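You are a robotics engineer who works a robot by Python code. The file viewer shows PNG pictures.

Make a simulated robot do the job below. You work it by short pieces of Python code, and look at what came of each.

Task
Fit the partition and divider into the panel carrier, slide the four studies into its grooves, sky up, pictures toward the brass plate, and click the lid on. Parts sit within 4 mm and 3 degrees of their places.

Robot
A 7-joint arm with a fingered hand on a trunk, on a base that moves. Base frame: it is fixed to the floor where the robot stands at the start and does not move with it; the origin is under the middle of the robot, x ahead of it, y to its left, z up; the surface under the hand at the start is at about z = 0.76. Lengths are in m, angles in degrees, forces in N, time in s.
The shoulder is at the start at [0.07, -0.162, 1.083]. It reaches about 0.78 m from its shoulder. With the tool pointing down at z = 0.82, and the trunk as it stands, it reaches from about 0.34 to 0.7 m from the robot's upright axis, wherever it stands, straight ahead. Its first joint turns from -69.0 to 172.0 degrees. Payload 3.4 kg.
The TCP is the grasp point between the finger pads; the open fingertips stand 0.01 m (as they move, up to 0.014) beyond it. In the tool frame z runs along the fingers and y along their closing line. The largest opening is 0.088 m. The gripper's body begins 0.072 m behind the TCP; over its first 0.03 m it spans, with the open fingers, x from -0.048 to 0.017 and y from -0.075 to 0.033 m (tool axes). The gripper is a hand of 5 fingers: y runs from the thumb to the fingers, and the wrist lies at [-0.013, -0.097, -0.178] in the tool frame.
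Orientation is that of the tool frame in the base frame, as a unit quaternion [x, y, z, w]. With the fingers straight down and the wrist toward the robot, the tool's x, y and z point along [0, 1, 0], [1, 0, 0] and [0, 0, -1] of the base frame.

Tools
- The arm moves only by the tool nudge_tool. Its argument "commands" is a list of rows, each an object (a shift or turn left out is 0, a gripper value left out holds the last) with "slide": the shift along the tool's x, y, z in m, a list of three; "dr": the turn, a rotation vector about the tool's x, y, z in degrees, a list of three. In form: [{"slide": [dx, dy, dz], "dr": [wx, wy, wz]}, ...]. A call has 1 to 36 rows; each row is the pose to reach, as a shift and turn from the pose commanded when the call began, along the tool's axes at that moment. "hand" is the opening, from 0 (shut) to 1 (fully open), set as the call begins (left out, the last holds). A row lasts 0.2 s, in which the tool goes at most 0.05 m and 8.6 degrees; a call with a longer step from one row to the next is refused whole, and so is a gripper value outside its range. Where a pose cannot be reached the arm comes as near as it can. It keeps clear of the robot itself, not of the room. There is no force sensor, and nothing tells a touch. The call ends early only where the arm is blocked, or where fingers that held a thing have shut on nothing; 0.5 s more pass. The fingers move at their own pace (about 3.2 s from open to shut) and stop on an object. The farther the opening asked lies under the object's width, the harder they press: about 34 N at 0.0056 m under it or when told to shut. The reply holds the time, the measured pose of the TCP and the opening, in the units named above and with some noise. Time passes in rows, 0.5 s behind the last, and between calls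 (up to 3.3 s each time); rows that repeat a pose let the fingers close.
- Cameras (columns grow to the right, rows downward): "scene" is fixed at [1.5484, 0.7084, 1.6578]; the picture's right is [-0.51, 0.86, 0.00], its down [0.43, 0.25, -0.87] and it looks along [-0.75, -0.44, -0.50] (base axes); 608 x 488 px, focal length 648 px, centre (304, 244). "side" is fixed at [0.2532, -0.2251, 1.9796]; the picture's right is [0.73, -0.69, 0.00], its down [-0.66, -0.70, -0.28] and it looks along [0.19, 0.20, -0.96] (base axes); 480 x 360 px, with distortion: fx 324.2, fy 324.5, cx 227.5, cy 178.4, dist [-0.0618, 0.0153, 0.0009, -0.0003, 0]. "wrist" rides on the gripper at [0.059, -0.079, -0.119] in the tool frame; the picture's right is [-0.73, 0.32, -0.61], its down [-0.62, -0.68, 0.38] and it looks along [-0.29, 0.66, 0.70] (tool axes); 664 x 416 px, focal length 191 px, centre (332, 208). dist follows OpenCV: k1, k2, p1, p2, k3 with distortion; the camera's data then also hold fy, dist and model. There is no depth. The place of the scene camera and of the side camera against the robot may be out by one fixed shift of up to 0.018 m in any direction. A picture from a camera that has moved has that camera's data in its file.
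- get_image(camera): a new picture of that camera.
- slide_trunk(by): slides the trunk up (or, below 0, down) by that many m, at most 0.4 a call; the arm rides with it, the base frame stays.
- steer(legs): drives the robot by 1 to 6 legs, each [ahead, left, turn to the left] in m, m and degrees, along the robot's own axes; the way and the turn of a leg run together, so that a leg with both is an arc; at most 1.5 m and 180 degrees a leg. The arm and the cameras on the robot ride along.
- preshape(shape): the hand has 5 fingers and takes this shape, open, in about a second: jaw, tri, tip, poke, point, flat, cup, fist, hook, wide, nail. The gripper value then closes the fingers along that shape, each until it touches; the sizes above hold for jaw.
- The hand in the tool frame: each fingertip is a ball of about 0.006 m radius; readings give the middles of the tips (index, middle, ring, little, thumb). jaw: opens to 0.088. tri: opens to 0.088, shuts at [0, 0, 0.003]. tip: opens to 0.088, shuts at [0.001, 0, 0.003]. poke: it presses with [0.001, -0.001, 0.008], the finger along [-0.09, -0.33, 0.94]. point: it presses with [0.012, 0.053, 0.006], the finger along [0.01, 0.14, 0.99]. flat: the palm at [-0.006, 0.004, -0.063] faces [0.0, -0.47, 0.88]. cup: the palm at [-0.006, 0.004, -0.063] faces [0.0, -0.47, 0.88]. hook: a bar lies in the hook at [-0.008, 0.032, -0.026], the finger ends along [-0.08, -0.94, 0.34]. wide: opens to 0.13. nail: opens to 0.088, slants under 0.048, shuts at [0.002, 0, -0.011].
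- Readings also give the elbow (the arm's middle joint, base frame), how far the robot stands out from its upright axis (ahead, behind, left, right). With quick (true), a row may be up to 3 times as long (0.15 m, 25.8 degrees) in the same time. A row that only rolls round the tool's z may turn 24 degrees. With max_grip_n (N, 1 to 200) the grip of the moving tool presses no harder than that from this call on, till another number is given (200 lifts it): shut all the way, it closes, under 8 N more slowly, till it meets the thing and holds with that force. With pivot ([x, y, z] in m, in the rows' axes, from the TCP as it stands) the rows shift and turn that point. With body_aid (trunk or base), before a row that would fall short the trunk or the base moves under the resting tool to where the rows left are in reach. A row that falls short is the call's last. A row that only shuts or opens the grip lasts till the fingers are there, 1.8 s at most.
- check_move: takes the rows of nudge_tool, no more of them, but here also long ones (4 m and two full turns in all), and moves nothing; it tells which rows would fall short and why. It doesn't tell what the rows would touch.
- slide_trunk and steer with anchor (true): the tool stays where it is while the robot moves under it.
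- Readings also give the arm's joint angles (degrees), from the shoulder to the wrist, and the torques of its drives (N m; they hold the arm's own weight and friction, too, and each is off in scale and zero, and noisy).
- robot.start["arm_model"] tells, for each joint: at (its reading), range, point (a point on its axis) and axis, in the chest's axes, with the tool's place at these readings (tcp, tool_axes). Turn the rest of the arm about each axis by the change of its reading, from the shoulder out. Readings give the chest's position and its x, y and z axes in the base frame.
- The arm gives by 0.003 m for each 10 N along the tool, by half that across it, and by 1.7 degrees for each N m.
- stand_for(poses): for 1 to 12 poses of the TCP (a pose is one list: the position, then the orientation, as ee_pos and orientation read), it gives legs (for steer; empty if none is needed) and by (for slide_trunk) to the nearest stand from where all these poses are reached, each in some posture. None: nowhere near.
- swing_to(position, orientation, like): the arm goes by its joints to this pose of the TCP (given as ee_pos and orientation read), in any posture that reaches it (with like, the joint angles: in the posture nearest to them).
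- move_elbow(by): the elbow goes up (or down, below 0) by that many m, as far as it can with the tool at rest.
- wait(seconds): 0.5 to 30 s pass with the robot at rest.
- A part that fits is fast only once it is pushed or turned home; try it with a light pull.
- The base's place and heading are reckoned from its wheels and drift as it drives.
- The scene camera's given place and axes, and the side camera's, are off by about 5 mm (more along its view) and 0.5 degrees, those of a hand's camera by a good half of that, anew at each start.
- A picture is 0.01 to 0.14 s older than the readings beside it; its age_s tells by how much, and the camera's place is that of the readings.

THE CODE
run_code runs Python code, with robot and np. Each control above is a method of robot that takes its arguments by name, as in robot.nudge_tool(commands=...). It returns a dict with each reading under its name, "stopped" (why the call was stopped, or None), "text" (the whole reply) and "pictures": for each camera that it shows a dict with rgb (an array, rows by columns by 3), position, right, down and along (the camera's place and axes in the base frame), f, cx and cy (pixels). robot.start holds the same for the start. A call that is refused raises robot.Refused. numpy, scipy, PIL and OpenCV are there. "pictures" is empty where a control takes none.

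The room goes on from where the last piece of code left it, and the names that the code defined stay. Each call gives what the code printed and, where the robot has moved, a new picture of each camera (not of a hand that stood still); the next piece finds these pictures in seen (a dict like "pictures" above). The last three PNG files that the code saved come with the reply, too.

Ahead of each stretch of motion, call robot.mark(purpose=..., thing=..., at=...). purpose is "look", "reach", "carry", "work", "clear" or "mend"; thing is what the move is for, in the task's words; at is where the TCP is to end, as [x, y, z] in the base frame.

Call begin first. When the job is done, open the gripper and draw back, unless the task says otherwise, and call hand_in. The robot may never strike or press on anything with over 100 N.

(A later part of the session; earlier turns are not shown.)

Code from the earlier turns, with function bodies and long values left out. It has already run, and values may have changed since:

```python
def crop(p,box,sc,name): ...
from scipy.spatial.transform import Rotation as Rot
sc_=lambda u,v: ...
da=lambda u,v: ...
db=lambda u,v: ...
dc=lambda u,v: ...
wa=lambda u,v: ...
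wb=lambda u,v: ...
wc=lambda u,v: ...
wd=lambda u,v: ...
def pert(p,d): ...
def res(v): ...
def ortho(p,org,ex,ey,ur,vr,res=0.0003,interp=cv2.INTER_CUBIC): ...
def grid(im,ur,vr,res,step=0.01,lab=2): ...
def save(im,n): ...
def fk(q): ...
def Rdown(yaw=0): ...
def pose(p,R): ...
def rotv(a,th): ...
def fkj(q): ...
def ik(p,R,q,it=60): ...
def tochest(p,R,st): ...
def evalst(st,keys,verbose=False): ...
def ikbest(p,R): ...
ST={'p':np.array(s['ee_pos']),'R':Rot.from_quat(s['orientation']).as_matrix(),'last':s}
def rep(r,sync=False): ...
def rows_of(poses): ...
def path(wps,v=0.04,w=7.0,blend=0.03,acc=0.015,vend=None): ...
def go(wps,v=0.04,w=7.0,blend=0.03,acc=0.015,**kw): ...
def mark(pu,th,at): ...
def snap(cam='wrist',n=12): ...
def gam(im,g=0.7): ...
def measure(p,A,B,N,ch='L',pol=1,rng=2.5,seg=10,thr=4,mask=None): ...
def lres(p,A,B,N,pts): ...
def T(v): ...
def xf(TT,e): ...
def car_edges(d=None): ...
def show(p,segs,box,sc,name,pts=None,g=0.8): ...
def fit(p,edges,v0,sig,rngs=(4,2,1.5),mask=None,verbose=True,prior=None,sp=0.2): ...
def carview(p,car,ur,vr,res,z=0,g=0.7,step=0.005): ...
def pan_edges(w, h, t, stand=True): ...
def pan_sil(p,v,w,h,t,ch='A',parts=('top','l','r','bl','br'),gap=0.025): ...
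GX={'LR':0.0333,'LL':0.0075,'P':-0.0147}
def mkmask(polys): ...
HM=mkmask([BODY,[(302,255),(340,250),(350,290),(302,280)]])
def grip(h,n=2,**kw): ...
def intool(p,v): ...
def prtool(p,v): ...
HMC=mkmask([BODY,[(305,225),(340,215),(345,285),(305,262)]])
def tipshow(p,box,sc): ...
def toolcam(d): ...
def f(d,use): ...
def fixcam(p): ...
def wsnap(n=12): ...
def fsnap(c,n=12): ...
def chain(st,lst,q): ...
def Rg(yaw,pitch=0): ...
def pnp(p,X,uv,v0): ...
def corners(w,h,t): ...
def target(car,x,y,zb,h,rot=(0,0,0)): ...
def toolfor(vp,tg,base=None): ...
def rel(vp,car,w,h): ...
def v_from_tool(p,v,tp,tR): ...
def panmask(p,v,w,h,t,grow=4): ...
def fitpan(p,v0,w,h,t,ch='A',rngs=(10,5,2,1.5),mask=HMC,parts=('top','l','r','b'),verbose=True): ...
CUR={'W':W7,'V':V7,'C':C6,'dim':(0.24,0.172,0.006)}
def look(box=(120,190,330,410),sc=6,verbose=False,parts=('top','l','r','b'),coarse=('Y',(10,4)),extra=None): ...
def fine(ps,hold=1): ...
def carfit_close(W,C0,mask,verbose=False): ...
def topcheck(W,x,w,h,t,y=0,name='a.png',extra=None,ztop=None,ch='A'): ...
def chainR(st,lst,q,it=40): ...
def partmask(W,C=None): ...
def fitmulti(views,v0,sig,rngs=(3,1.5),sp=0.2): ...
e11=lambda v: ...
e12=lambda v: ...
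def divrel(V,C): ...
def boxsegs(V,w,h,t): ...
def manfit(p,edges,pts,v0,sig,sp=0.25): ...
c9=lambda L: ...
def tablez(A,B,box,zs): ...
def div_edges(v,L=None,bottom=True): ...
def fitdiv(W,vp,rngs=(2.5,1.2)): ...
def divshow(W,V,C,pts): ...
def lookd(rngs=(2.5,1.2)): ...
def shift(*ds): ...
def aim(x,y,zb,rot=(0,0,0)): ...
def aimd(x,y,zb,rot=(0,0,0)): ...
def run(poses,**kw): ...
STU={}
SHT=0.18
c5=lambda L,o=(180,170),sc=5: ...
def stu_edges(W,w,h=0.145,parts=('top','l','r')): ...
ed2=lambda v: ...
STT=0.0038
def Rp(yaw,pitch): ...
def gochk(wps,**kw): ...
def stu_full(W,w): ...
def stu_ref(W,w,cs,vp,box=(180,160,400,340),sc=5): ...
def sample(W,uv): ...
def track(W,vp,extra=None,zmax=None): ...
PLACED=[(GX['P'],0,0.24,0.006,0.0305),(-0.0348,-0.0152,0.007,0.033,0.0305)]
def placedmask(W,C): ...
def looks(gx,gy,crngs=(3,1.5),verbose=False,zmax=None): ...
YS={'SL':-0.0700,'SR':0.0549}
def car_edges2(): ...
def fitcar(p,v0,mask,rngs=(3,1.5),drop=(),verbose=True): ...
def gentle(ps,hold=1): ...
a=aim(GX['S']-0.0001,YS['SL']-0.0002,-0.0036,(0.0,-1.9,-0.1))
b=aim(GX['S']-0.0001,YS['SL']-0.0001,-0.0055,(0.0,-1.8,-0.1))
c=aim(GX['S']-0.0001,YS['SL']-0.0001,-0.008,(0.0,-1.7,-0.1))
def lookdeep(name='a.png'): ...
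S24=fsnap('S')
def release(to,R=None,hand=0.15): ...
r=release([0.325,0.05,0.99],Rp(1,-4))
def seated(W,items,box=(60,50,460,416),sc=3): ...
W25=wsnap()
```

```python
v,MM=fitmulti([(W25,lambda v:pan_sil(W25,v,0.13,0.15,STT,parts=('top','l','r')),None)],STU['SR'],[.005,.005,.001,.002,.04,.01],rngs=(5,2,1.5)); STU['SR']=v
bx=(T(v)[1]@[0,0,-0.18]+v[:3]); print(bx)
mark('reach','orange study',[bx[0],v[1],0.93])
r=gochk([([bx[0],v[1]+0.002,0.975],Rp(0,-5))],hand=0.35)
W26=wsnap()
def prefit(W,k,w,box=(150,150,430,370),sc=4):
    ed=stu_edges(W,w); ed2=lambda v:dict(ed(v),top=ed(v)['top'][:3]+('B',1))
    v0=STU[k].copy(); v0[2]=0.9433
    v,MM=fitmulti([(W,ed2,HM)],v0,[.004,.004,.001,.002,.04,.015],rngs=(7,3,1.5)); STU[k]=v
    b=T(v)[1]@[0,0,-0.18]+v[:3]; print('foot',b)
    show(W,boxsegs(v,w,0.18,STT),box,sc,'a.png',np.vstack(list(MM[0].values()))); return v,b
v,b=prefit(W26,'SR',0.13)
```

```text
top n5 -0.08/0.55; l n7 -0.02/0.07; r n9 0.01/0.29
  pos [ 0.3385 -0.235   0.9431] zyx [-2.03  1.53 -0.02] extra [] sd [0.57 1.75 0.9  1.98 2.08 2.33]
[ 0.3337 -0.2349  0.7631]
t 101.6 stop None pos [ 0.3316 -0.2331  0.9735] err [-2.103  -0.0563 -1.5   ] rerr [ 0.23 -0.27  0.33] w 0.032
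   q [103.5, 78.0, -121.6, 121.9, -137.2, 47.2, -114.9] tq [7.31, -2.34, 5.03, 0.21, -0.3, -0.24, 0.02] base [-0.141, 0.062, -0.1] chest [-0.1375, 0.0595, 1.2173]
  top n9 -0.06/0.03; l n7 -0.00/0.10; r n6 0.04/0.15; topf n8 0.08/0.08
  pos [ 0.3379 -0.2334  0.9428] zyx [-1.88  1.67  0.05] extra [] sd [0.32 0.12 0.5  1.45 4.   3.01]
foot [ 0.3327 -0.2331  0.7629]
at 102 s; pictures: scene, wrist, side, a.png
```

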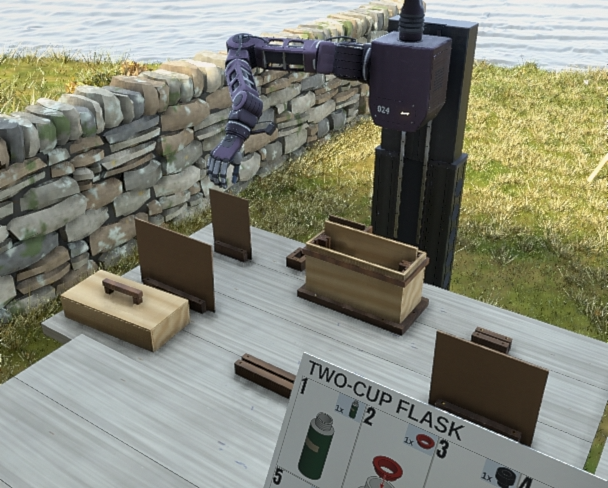

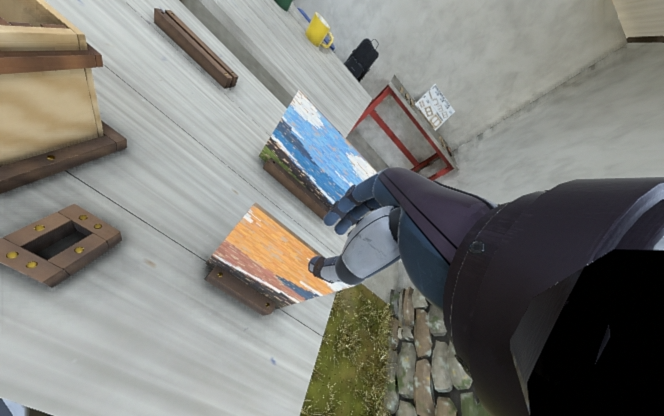

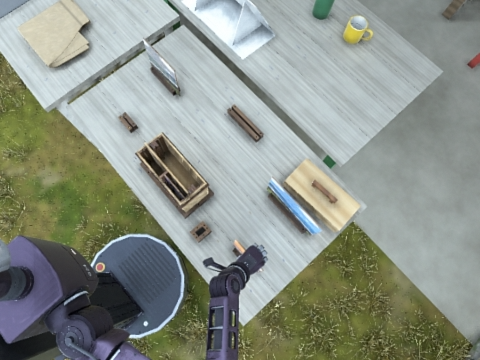

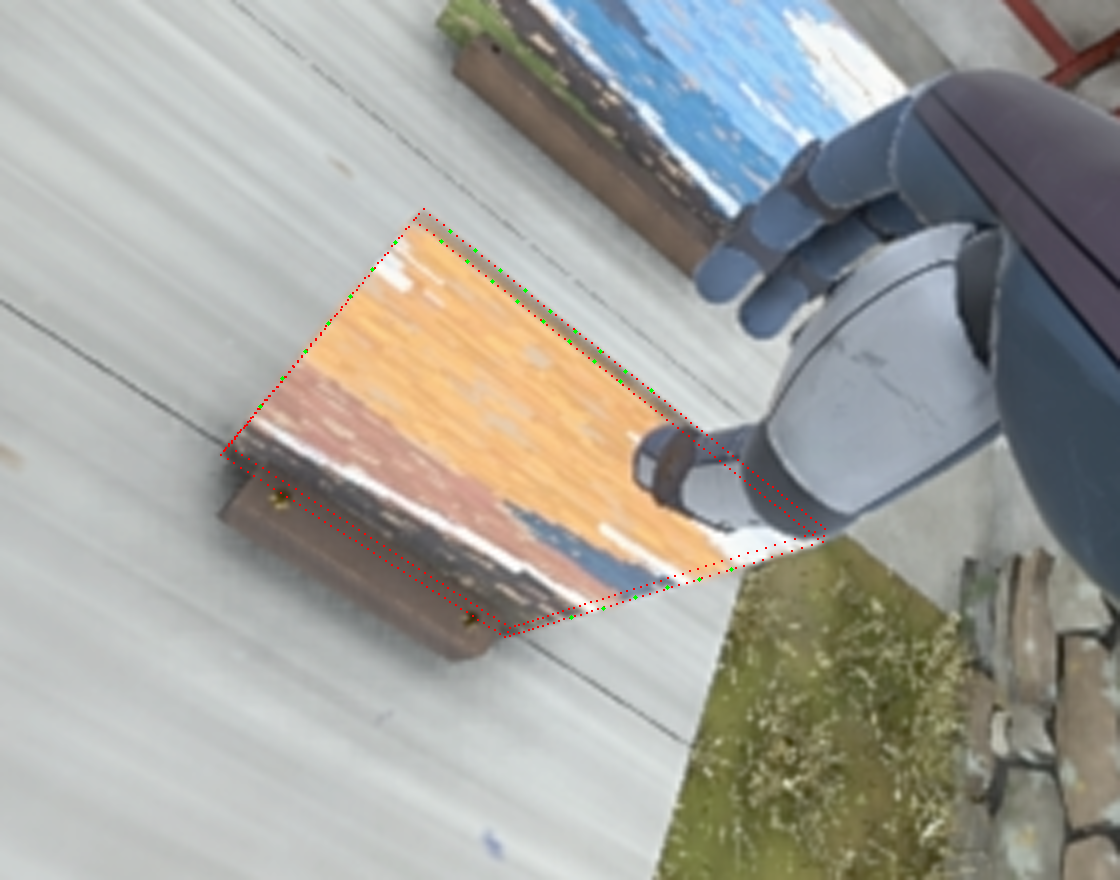

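```python
mark('reach','orange study',[0.336,-0.231,0.931])
r=gochk([([0.3365,-0.231,0.931],Rp(1,-5))],v=0.02,acc=0.01)
r=grip(0,1,max_grip_n=200)
W27=wsnap()
CUR.update(dim=(0.13,SHT,STT),ref=(W26,STU['SR']))
V27=track(W27,STU['SR'],zmax=0.13); prtool(W27,V27); print(V27[:3],Rot.from_rotvec(V27[3:]).as_euler('ZYX',degrees=True))
t_=intool(W27,V27)[0]; assert abs(t_[1])<0.008 and -0.016<t_[2]<-0.008
mark('carry','orange study',[0.316,0.225,0.942])
p=ST['p']; up=T(V27)[1][:,2]
r=gochk([(p+up*0.09,None),([0.325,-0.10,1.13],Rp(6,-5))],v=0.035,acc=0.006,blend=0.045)
W28=wsnap(); print(r['fingertips'])
vp=v_from_tool(W27,V27,W28['tp'],W28['tR'])
show(W28,boxsegs(vp,0.13,0.18,STT),(180,150,420,350),5,'a.png');
```

```text
t 102.9 stop None pos [ 0.3351 -0.2305  0.9287] err [-1.4  0.5 -2.3] rerr [ 0.21 -0.1  -0.26] w 0.032
   q [95.3, 74.8, -122.2, 118.2, -147.0, 42.3, -107.2] tq [7.17, -1.04, 4.65, 0.19, -0.4, -0.25, 0.01] base [-0.141, 0.062, -0.1] chest [-0.1373, 0.0596, 1.2173]
t 104.8 stop None pos [ 0.3349 -0.2309  0.9283] err [-1.6  0.1 -2.7] rerr [ 0.12 -0.19 -0.1 ] w 0.0002
   q [95.4, 74.9, -122.3, 118.2, -147.0, 42.2, -107.4] tq [7.85, -1.27, 5.27, 0.33, -0.27, -0.27, 0.17] base [-0.141, 0.062, -0.1] chest [-0.1373, 0.0593, 1.2172]
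   tips [[0.0044, 0.0022, 0.0027], [-0.0085, 0.0021, 0.0018], [-0.0236, 0.0015, 0.001], [-0.036, 0.0005, -0.0092], [0.0009, -0.0083, 0.0026]]
  track ncc 0.594
  in hand (x fwd,y left,z up) mm [-0.21 -1.39 14.42] deg [-0.34  5.2  -3.51]
[ 0.3331 -0.2326  0.9426] [-2.6211  0.0003 -0.0181]
t 108.1 stop None pos [ 0.3236 -0.0996  1.1288] err [-1.4  0.4 -1.2] rerr [ 0.08 -0.19 -0.24] w 0.0002
   q [117.3, 60.4, -103.2, 130.8, -111.9, 72.0, -110.4] tq [8.26, -3.22, 4.84, -1.5, -0.55, -0.27, 0.05] base [-0.141, 0.062, -0.1] chest [-0.1372, 0.0599, 1.2173]
[[0.0055, 0.0044, 0.004], [-0.0089, -0.0008, 0.0028], [-0.023, -0.0037, -0.0005], [-0.0349, -0.0001, -0.0115], [0.003, -0.0068, 0.0015]]
at 108 s; pictures: scene, wrist, side, a.png
```

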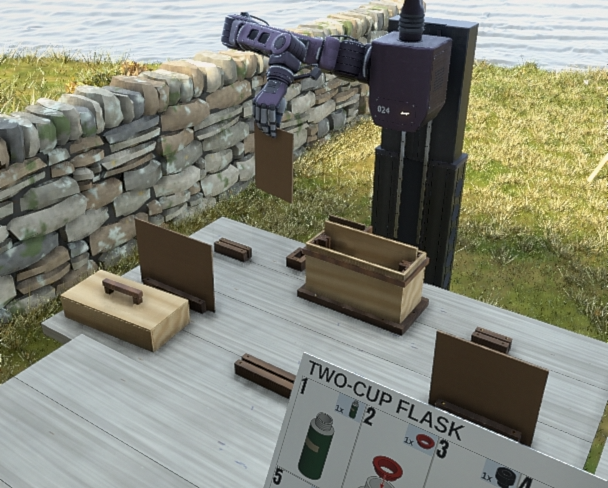

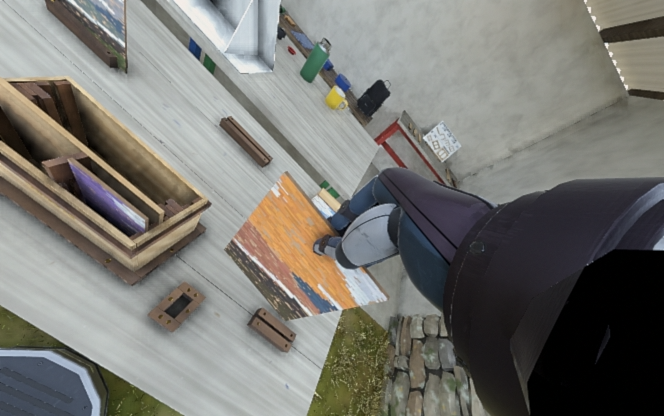

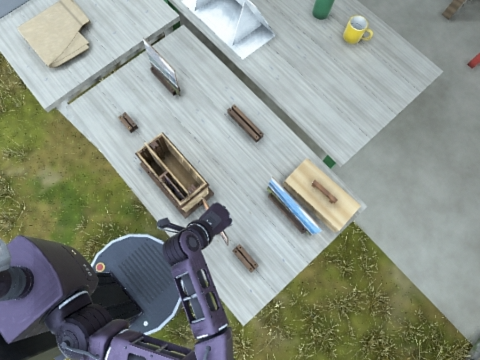

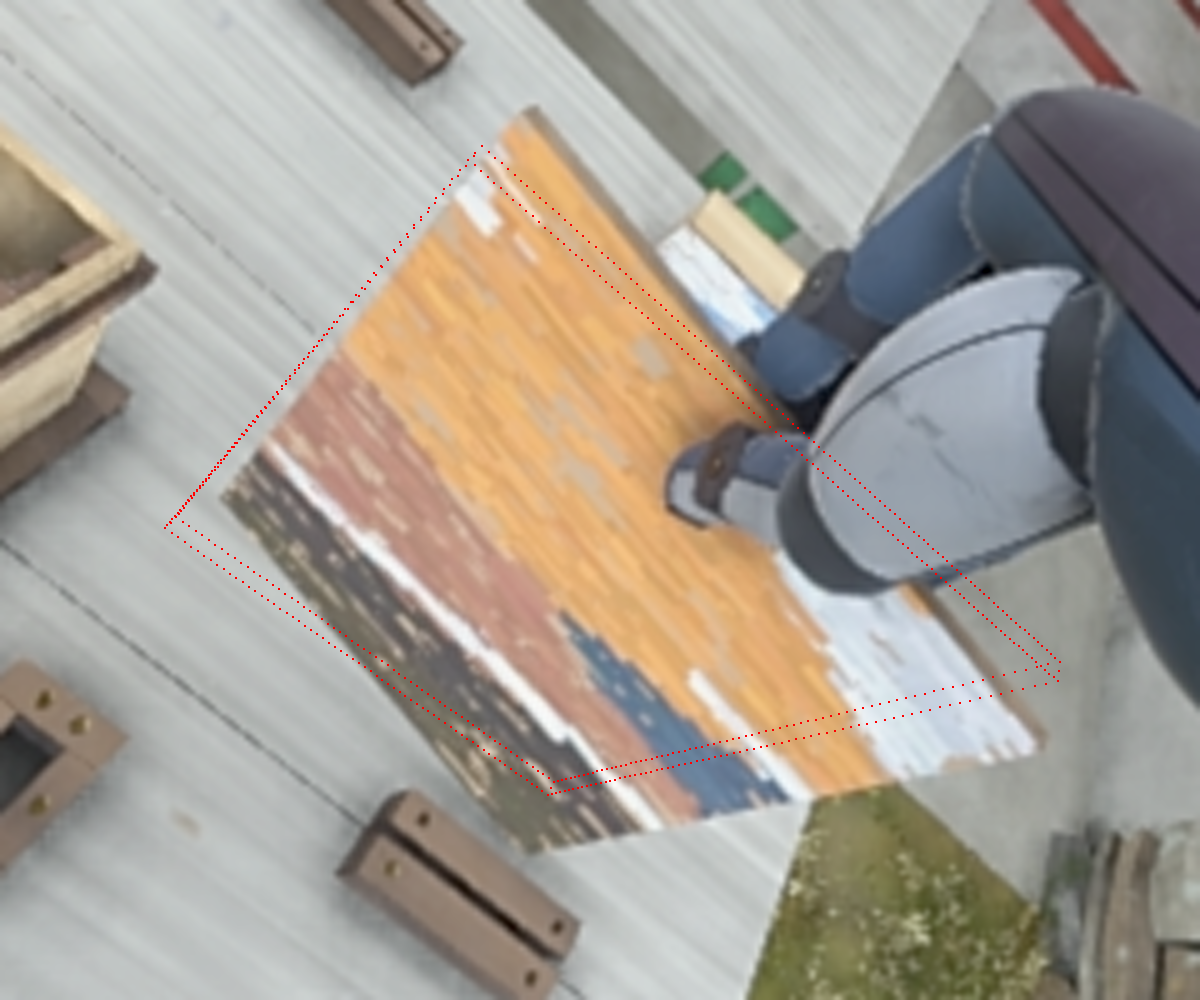

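```python
V28=stu_ref(W28,0.13,c5([(520,115),(218,497),(530,855),(1045,752)],(180,150)),vp,box=(180,150,420,350))
a=aim(GX['S']-0.002,YS['SR']+0.005,0.055,(0,0,-3)); print(a[0],np.degrees(Rot.from_matrix(a[1]@Rdown(0).T).as_rotvec()))
r=gochk([a],v=0.035,acc=0.008); print(r['fingertips'])
looks(GX['S'],YS['SR'])
```

```text
pnp rms 0.32
  top n10 -0.02/0.07; l n11 -0.03/0.12; r n10 0.03/0.24; b n11 0.04/0.40; topf n12 0.02/0.09
  pos [ 0.3225 -0.1002  1.1434] zyx [-11.88   0.21  -1.64] extra [] sd [0.12 0.11 0.13 1.02 0.75 1.5 ]
  in hand (x fwd,y left,z up) mm [ 0.4   0.17 14.39] deg [ -2.53   5.52 -17.58]
[0.3154 0.2304 1.1303] [ 2.1336 -5.505  12.9141]
t 111.4 stop None pos [0.313  0.2317 1.1291] err [-2.3892  1.2813 -1.1717] rerr [ 0.17 -0.16 -0.15] w 0.0002
   q [121.2, -1.8, -104.6, 101.8, -106.7, 69.3, -81.1] tq [10.96, 3.17, 4.38, -2.22, -0.64, -0.04, 0.06] base [-0.141, 0.062, -0.1] chest [-0.1363, 0.0607, 1.2172]
[[0.0046, 0.0034, 0.0046], [-0.0108, 0.0007, 0.0028], [-0.0226, -0.0012, 0.0003], [-0.0349, -0.0001, -0.0115], [0.0007, -0.0068, 0.0025]]
  track ncc 0.99
  in hand (x fwd,y left,z up) mm [-0.06 -0.9  14.21] deg [ -1.65   4.64 -11.71]
  in carrier mm: bl [-39.67 126.45  55.47] br [-33.08  -3.37  53.99] top [-39.42  59.33 234.69] deg [ 0.68 -0.99  2.9 ]
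  car [0.3493 0.1692 0.9093] [-0.04 -0.01 -1.85]
at 111 s; pictures: scene, wrist, side, a.png, b.png
```

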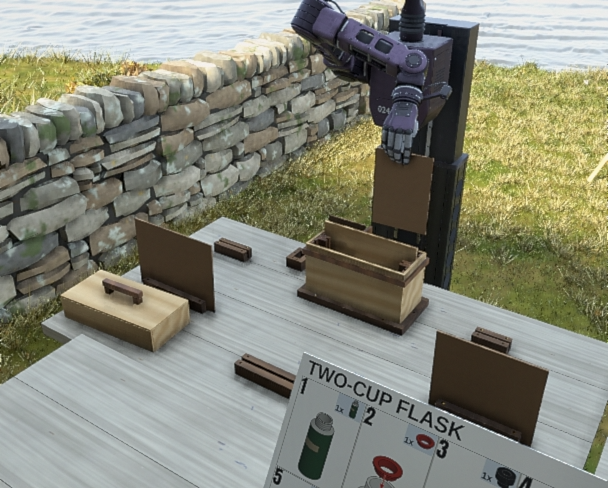

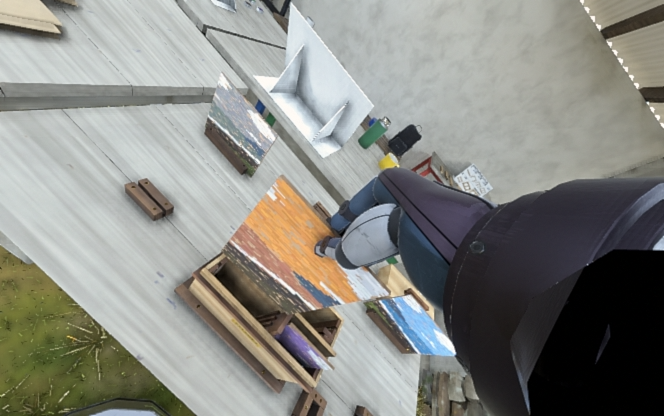

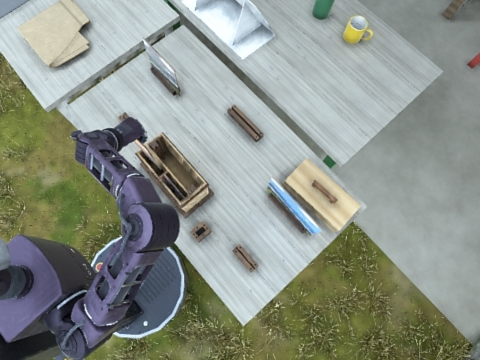

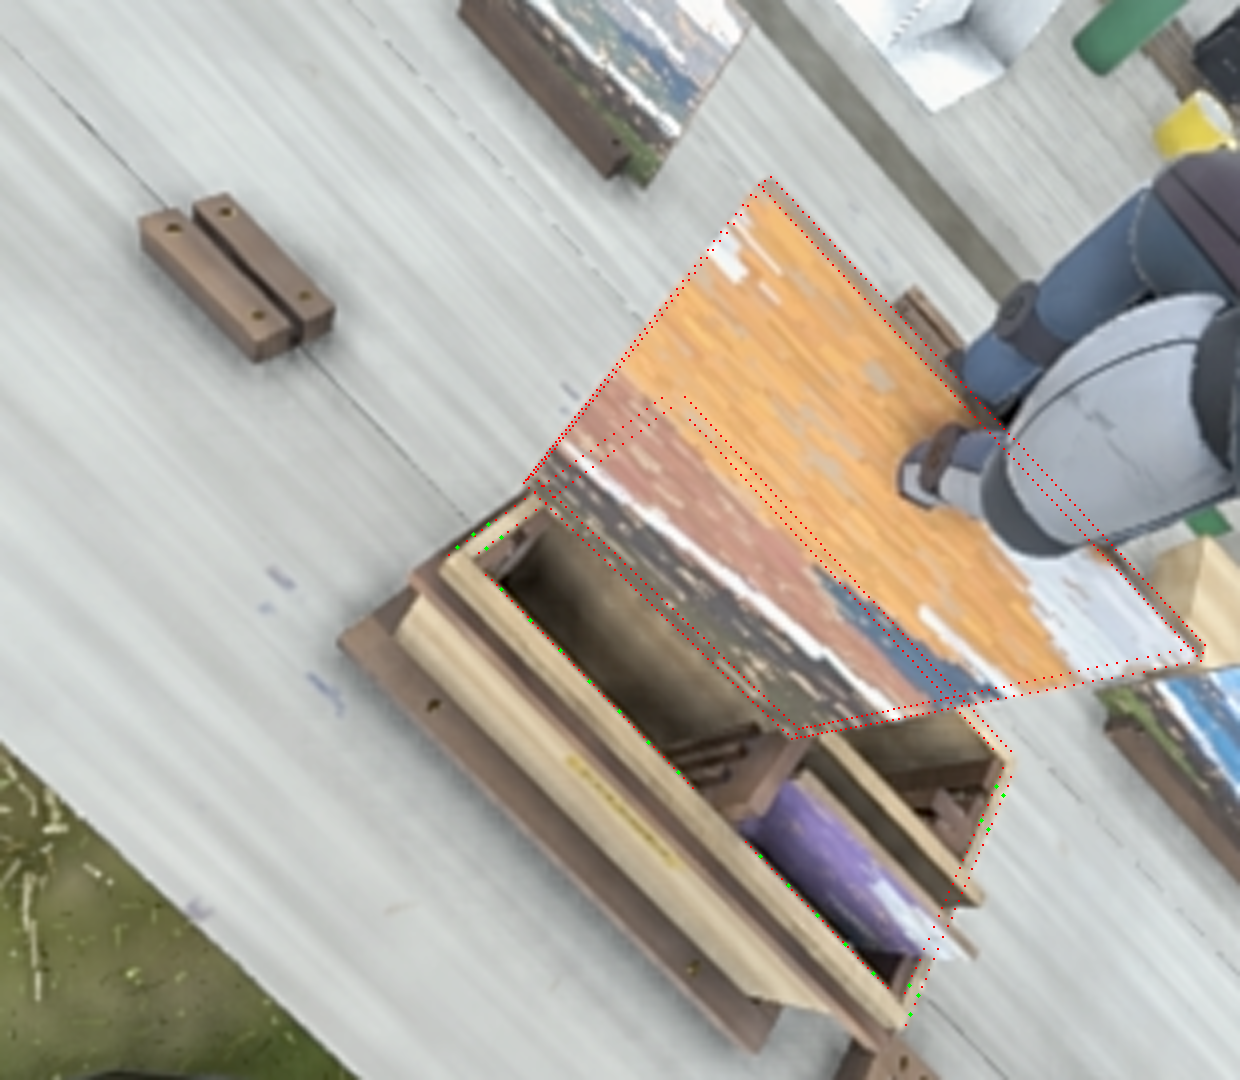

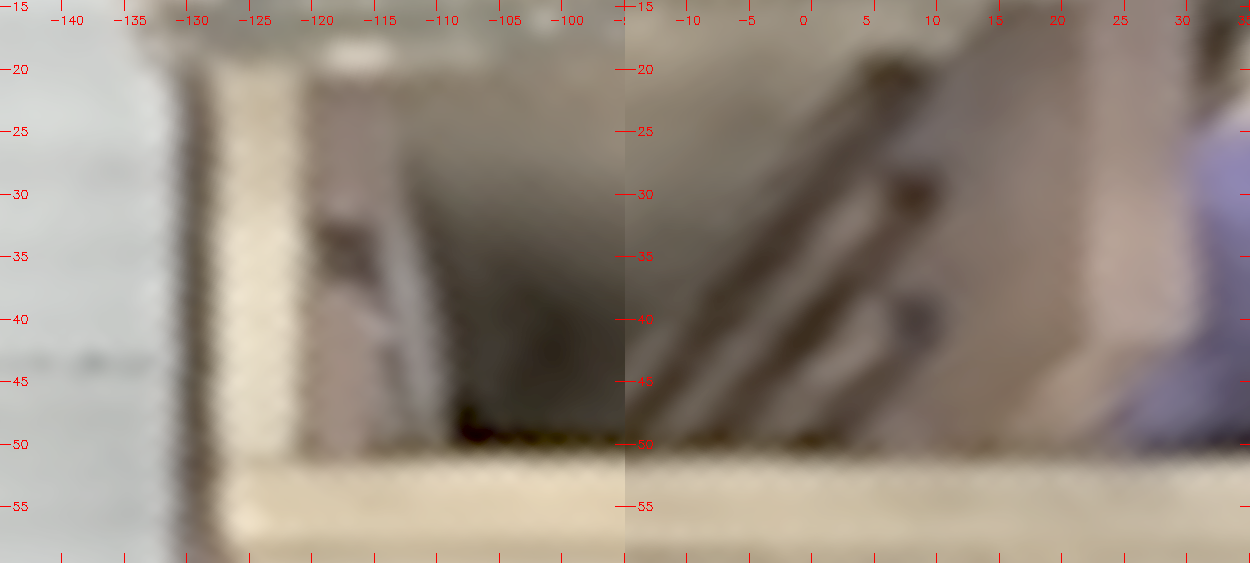

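```python
GX['S']=-0.0344
pl=path([aim(GX['S']-0.0005,YS['SR']+0.004,0.038,(0,-0.8,0.5)),aim(GX['S'],YS['SR']+0.001,0.004,(0,-0.8,0))],v=0.012,w=3,acc=0.004,blend=0.008)
r=run(pl+[pl[-1]]); print(r['fingertips']); looks(GX['S'],YS['SR'])
```

```text
t 113.4 stop None pos [0.3164 0.2263 1.0784] err [-1.3772 -0.1038 -1.1931] rerr [ 0.04 -0.08  0.27] w 0.0002
   q [110.6, -2.5, -104.1, 102.8, -116.4, 75.7, -77.0] tq [11.52, 2.17, 4.84, -1.61, -0.63, 0.05, 0.05] base [-0.141, 0.062, -0.1] chest [-0.1367, 0.06, 1.2182]
[[0.0046, 0.0034, 0.0046], [-0.0071, 0.0007, 0.0026], [-0.0232, -0.0007, 0.001], [-0.0349, -0.0001, -0.0115], [0.0017, -0.008, 0.0021]]
  track ncc 0.989
  in hand (x fwd,y left,z up) mm [-0.06 -0.7  14.25] deg [ -1.69   5.   -10.85]
  in carrier mm: bl [-36.54 120.78   3.69] br [-33.83  -9.2    4.  ] top [-36.33  56.2  183.84] deg [-0.13 -0.36  1.19]
  car [0.3495 0.1682 0.909 ] [-0.03 -0.03 -1.82]
at 113 s; pictures: scene, wrist, side, a.png, b.png
```

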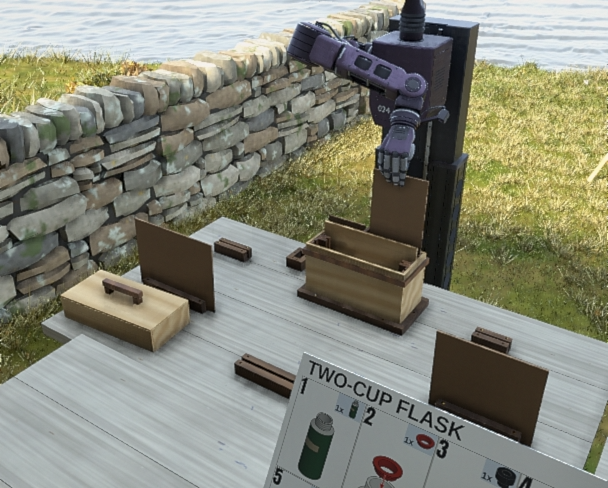

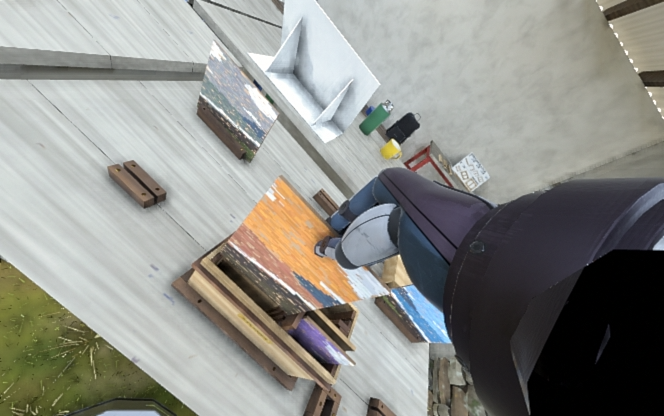

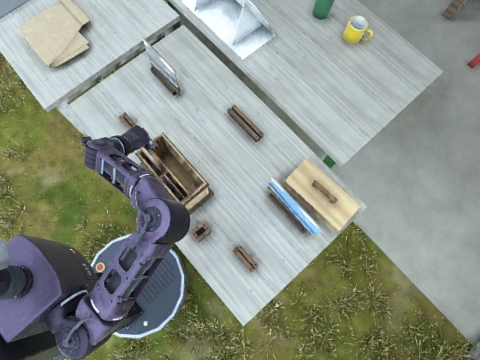

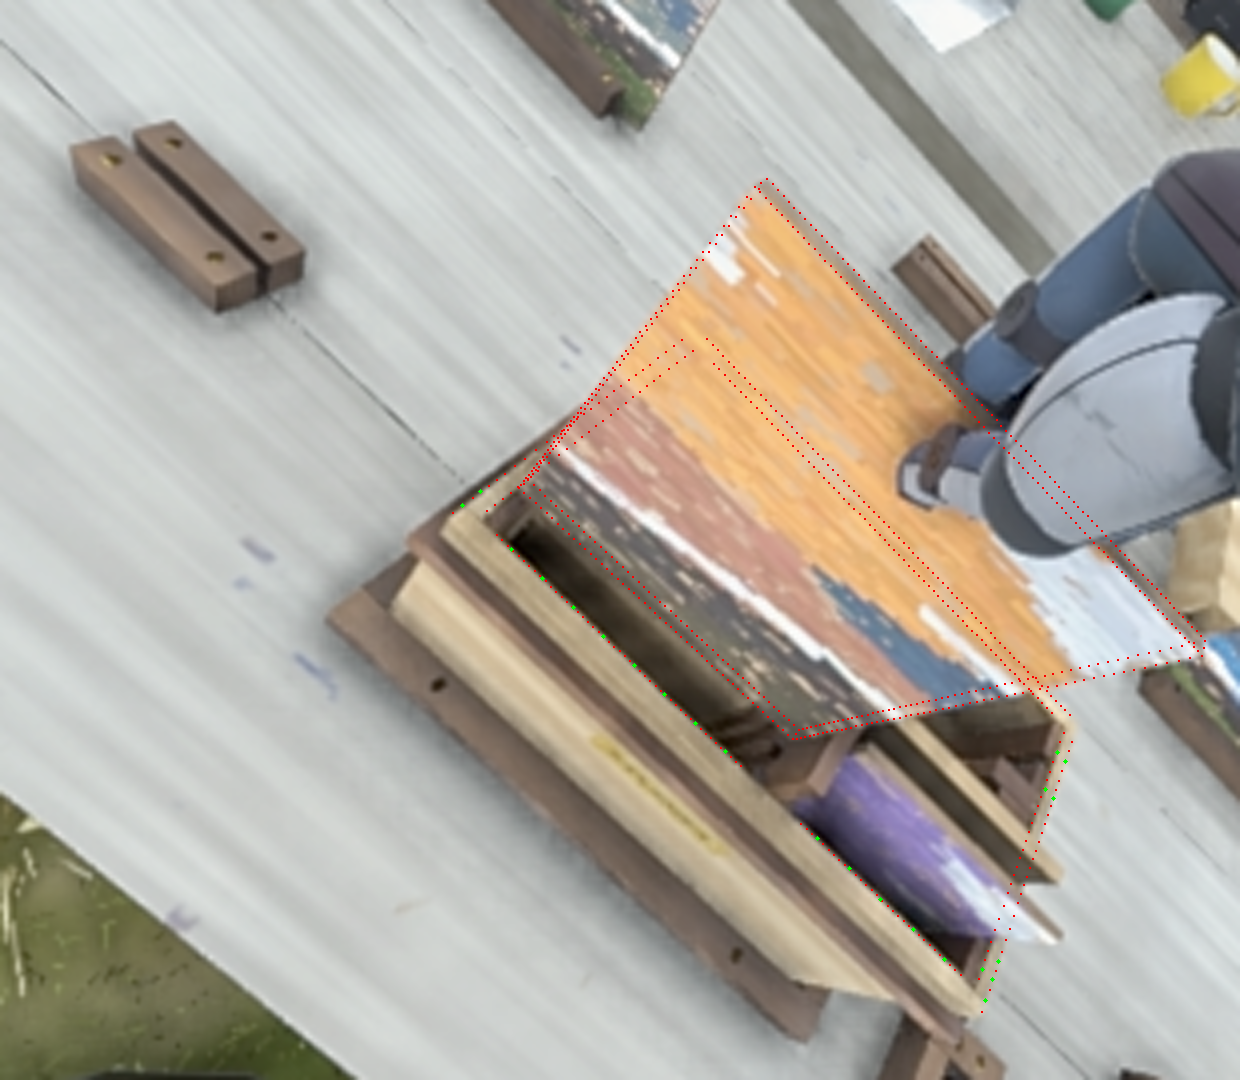

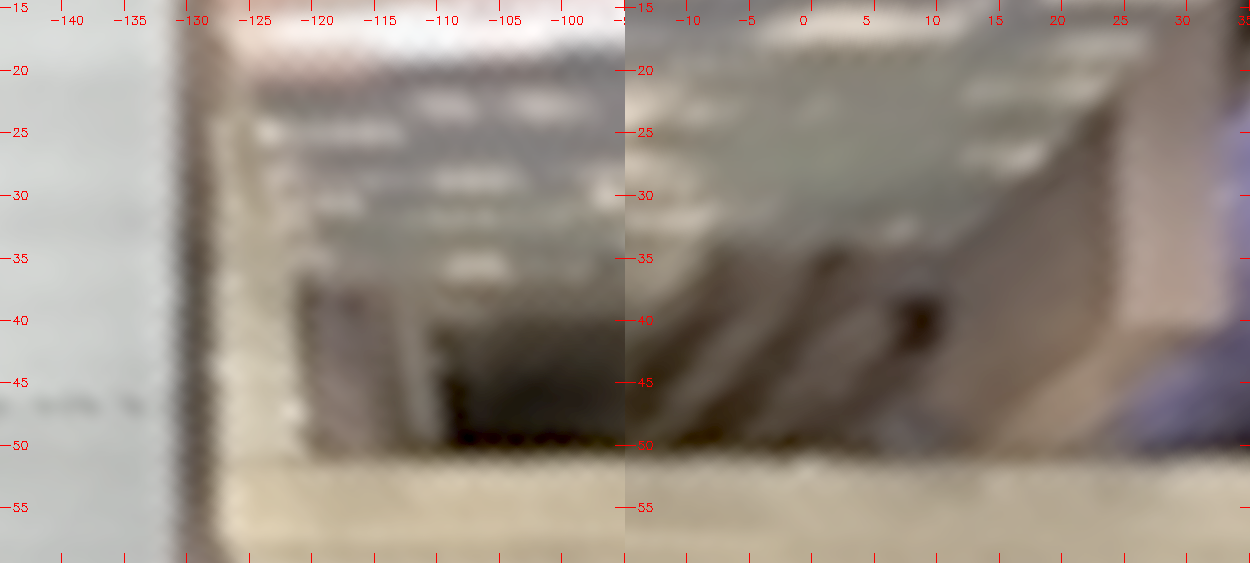

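```python
r=run([aim(GX['S'],YS['SR']-0.0002,0.002,(-0.1,-0.4,0.3)),aim(GX['S'],YS['SR']-0.0002,-0.0005,(-0.1,-0.4,0.3)),aim(GX['S'],YS['SR']-0.0002,-0.0035,(-0.1,-0.4,0.3))]); looks(GX['S'],YS['SR'],zmax=0.175)
```

```text
t 114.5 stop None pos [0.3175 0.2265 1.0717] err [-1.0204  1.4401 -0.6016] rerr [-0.06  0.02  0.11] w 0.0002
   q [106.9, -2.0, -101.9, 102.5, -119.1, 79.1, -77.6] tq [12.17, 1.82, 4.77, -1.21, -0.6, 0.08, 0.07] base [-0.141, 0.062, -0.1] chest [-0.1366, 0.06, 1.2178]
  track ncc 0.987
  in hand (x fwd,y left,z up) mm [-0.07 -0.5  14.3 ] deg [ -1.95   5.04 -11.01]
  in carrier mm: bl [-33.95 119.28  -3.82] br [-33.83 -10.72  -2.96] top [-34.74  55.47 176.6 ] deg [-0.38 -0.27  0.05]
  car [0.3491 0.1683 0.9092] [-0.05 -0.03 -1.91]
at 115 s; pictures: scene, wrist, side, a.png, b.png
```

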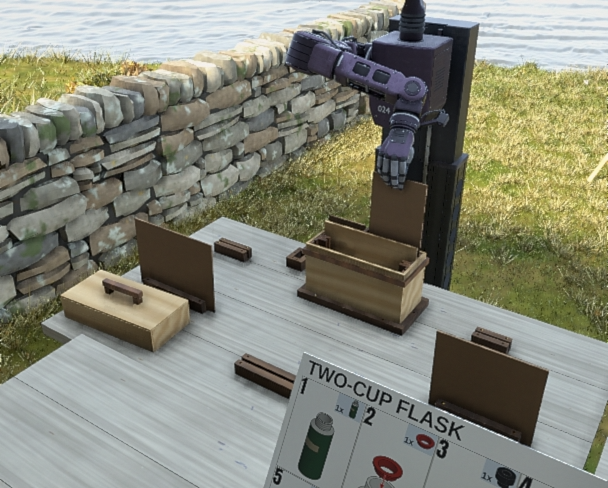

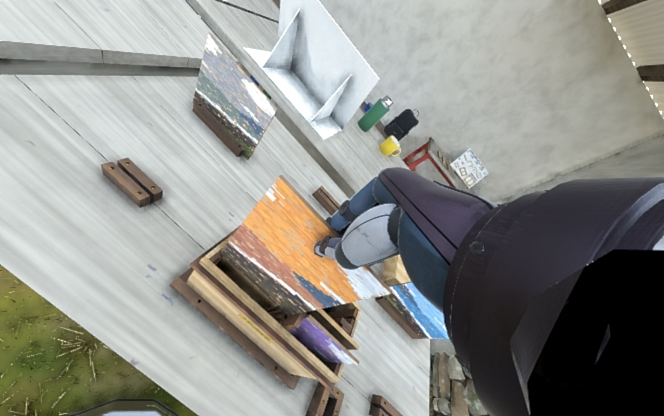

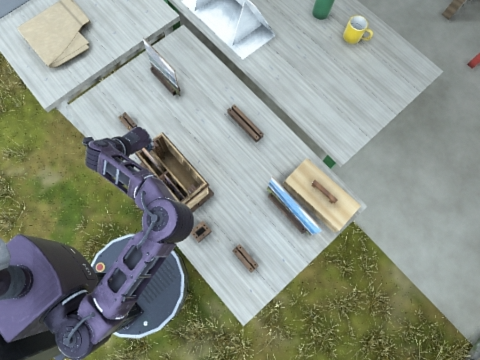

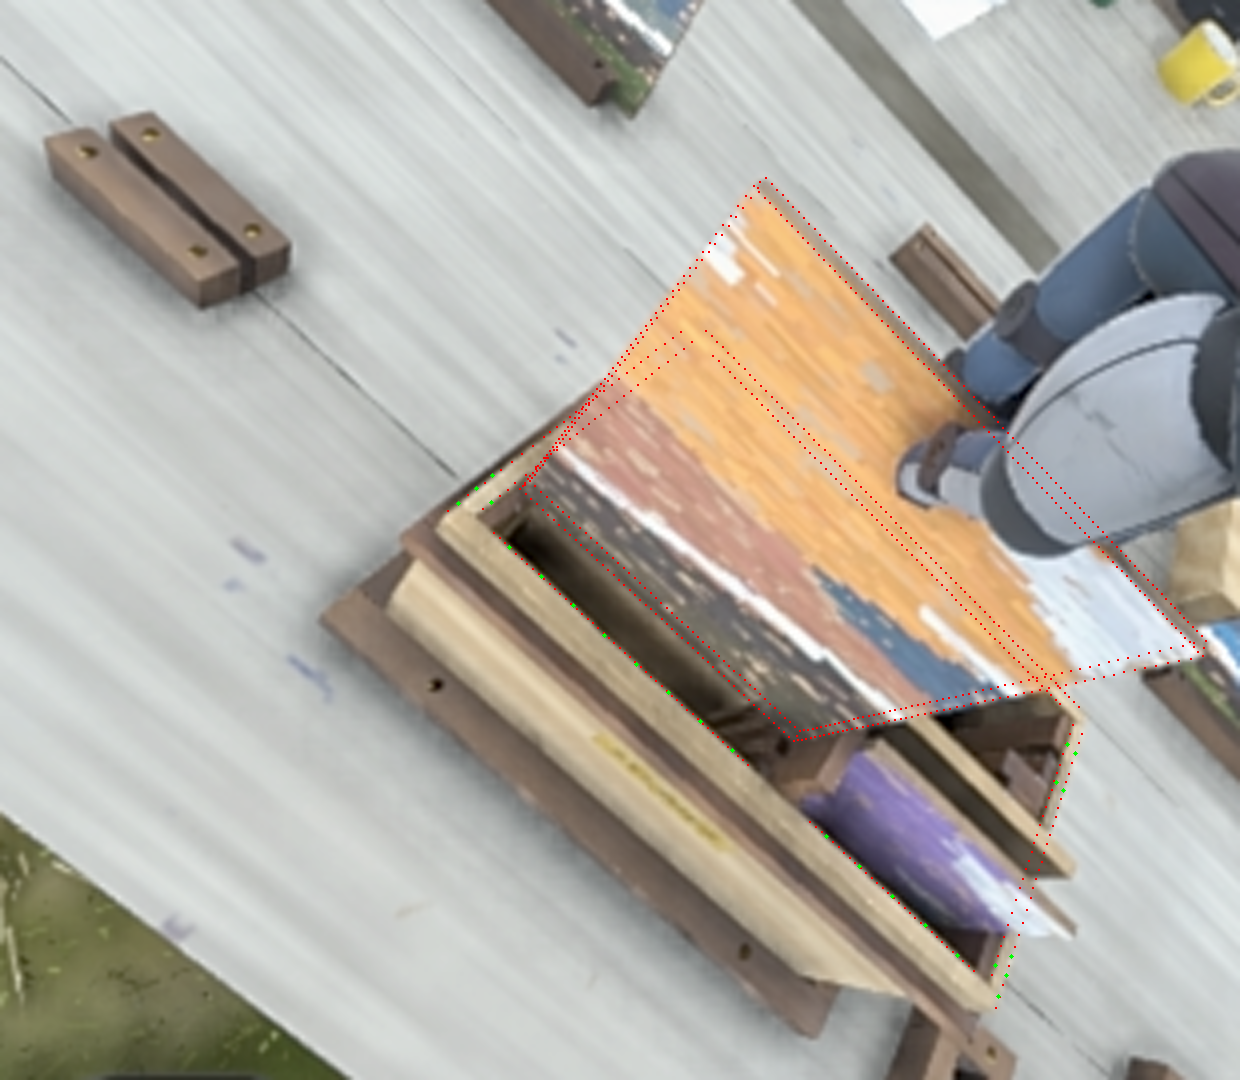

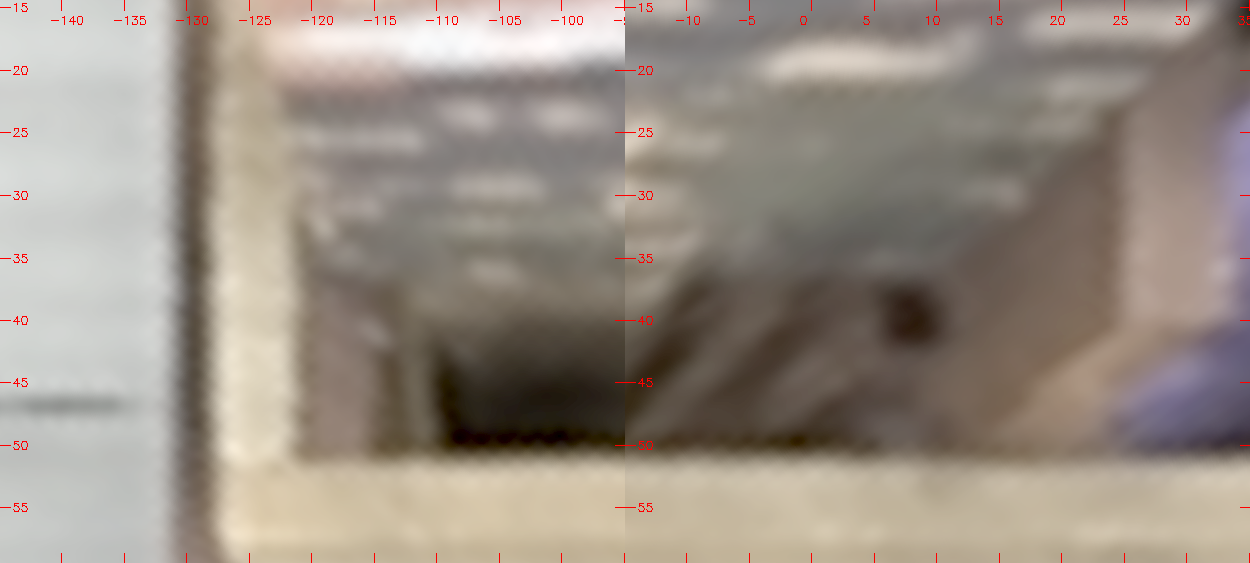

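```python
r=run(shift((-0.4,0.2,-1.2),(-0.5,0.3,-3),(-0.5,0.3,-5))); looks(GX['S'],YS['SR'],zmax=0.17)
```

```text
t 115.7 stop None pos [0.3174 0.2255 1.0657] err [-0.6307  0.1236 -1.6016] rerr [-0.06  0.02  0.11] w 0.0002
   q [106.5, -2.1, -102.3, 102.9, -119.6, 79.1, -77.0] tq [11.8, 1.08, 4.97, -1.49, -0.6, 0.06, 0.01] base [-0.141, 0.062, -0.1] chest [-0.1366, 0.0599, 1.2177]
  track ncc 0.988
  in hand (x fwd,y left,z up) mm [-0.08 -0.5  14.3 ] deg [ -1.81   5.07 -11.04]
  in carrier mm: bl [-34.91 119.24  -8.29] br [-34.89 -10.76  -7.66] top [-35.49  55.11 172.02] deg [-0.27 -0.19  0.01]
  car [0.3495 0.1687 0.9086] [ 0.01 -0.03 -1.81]
at 116 s; pictures: scene, wrist, side, a.png, b.png
```

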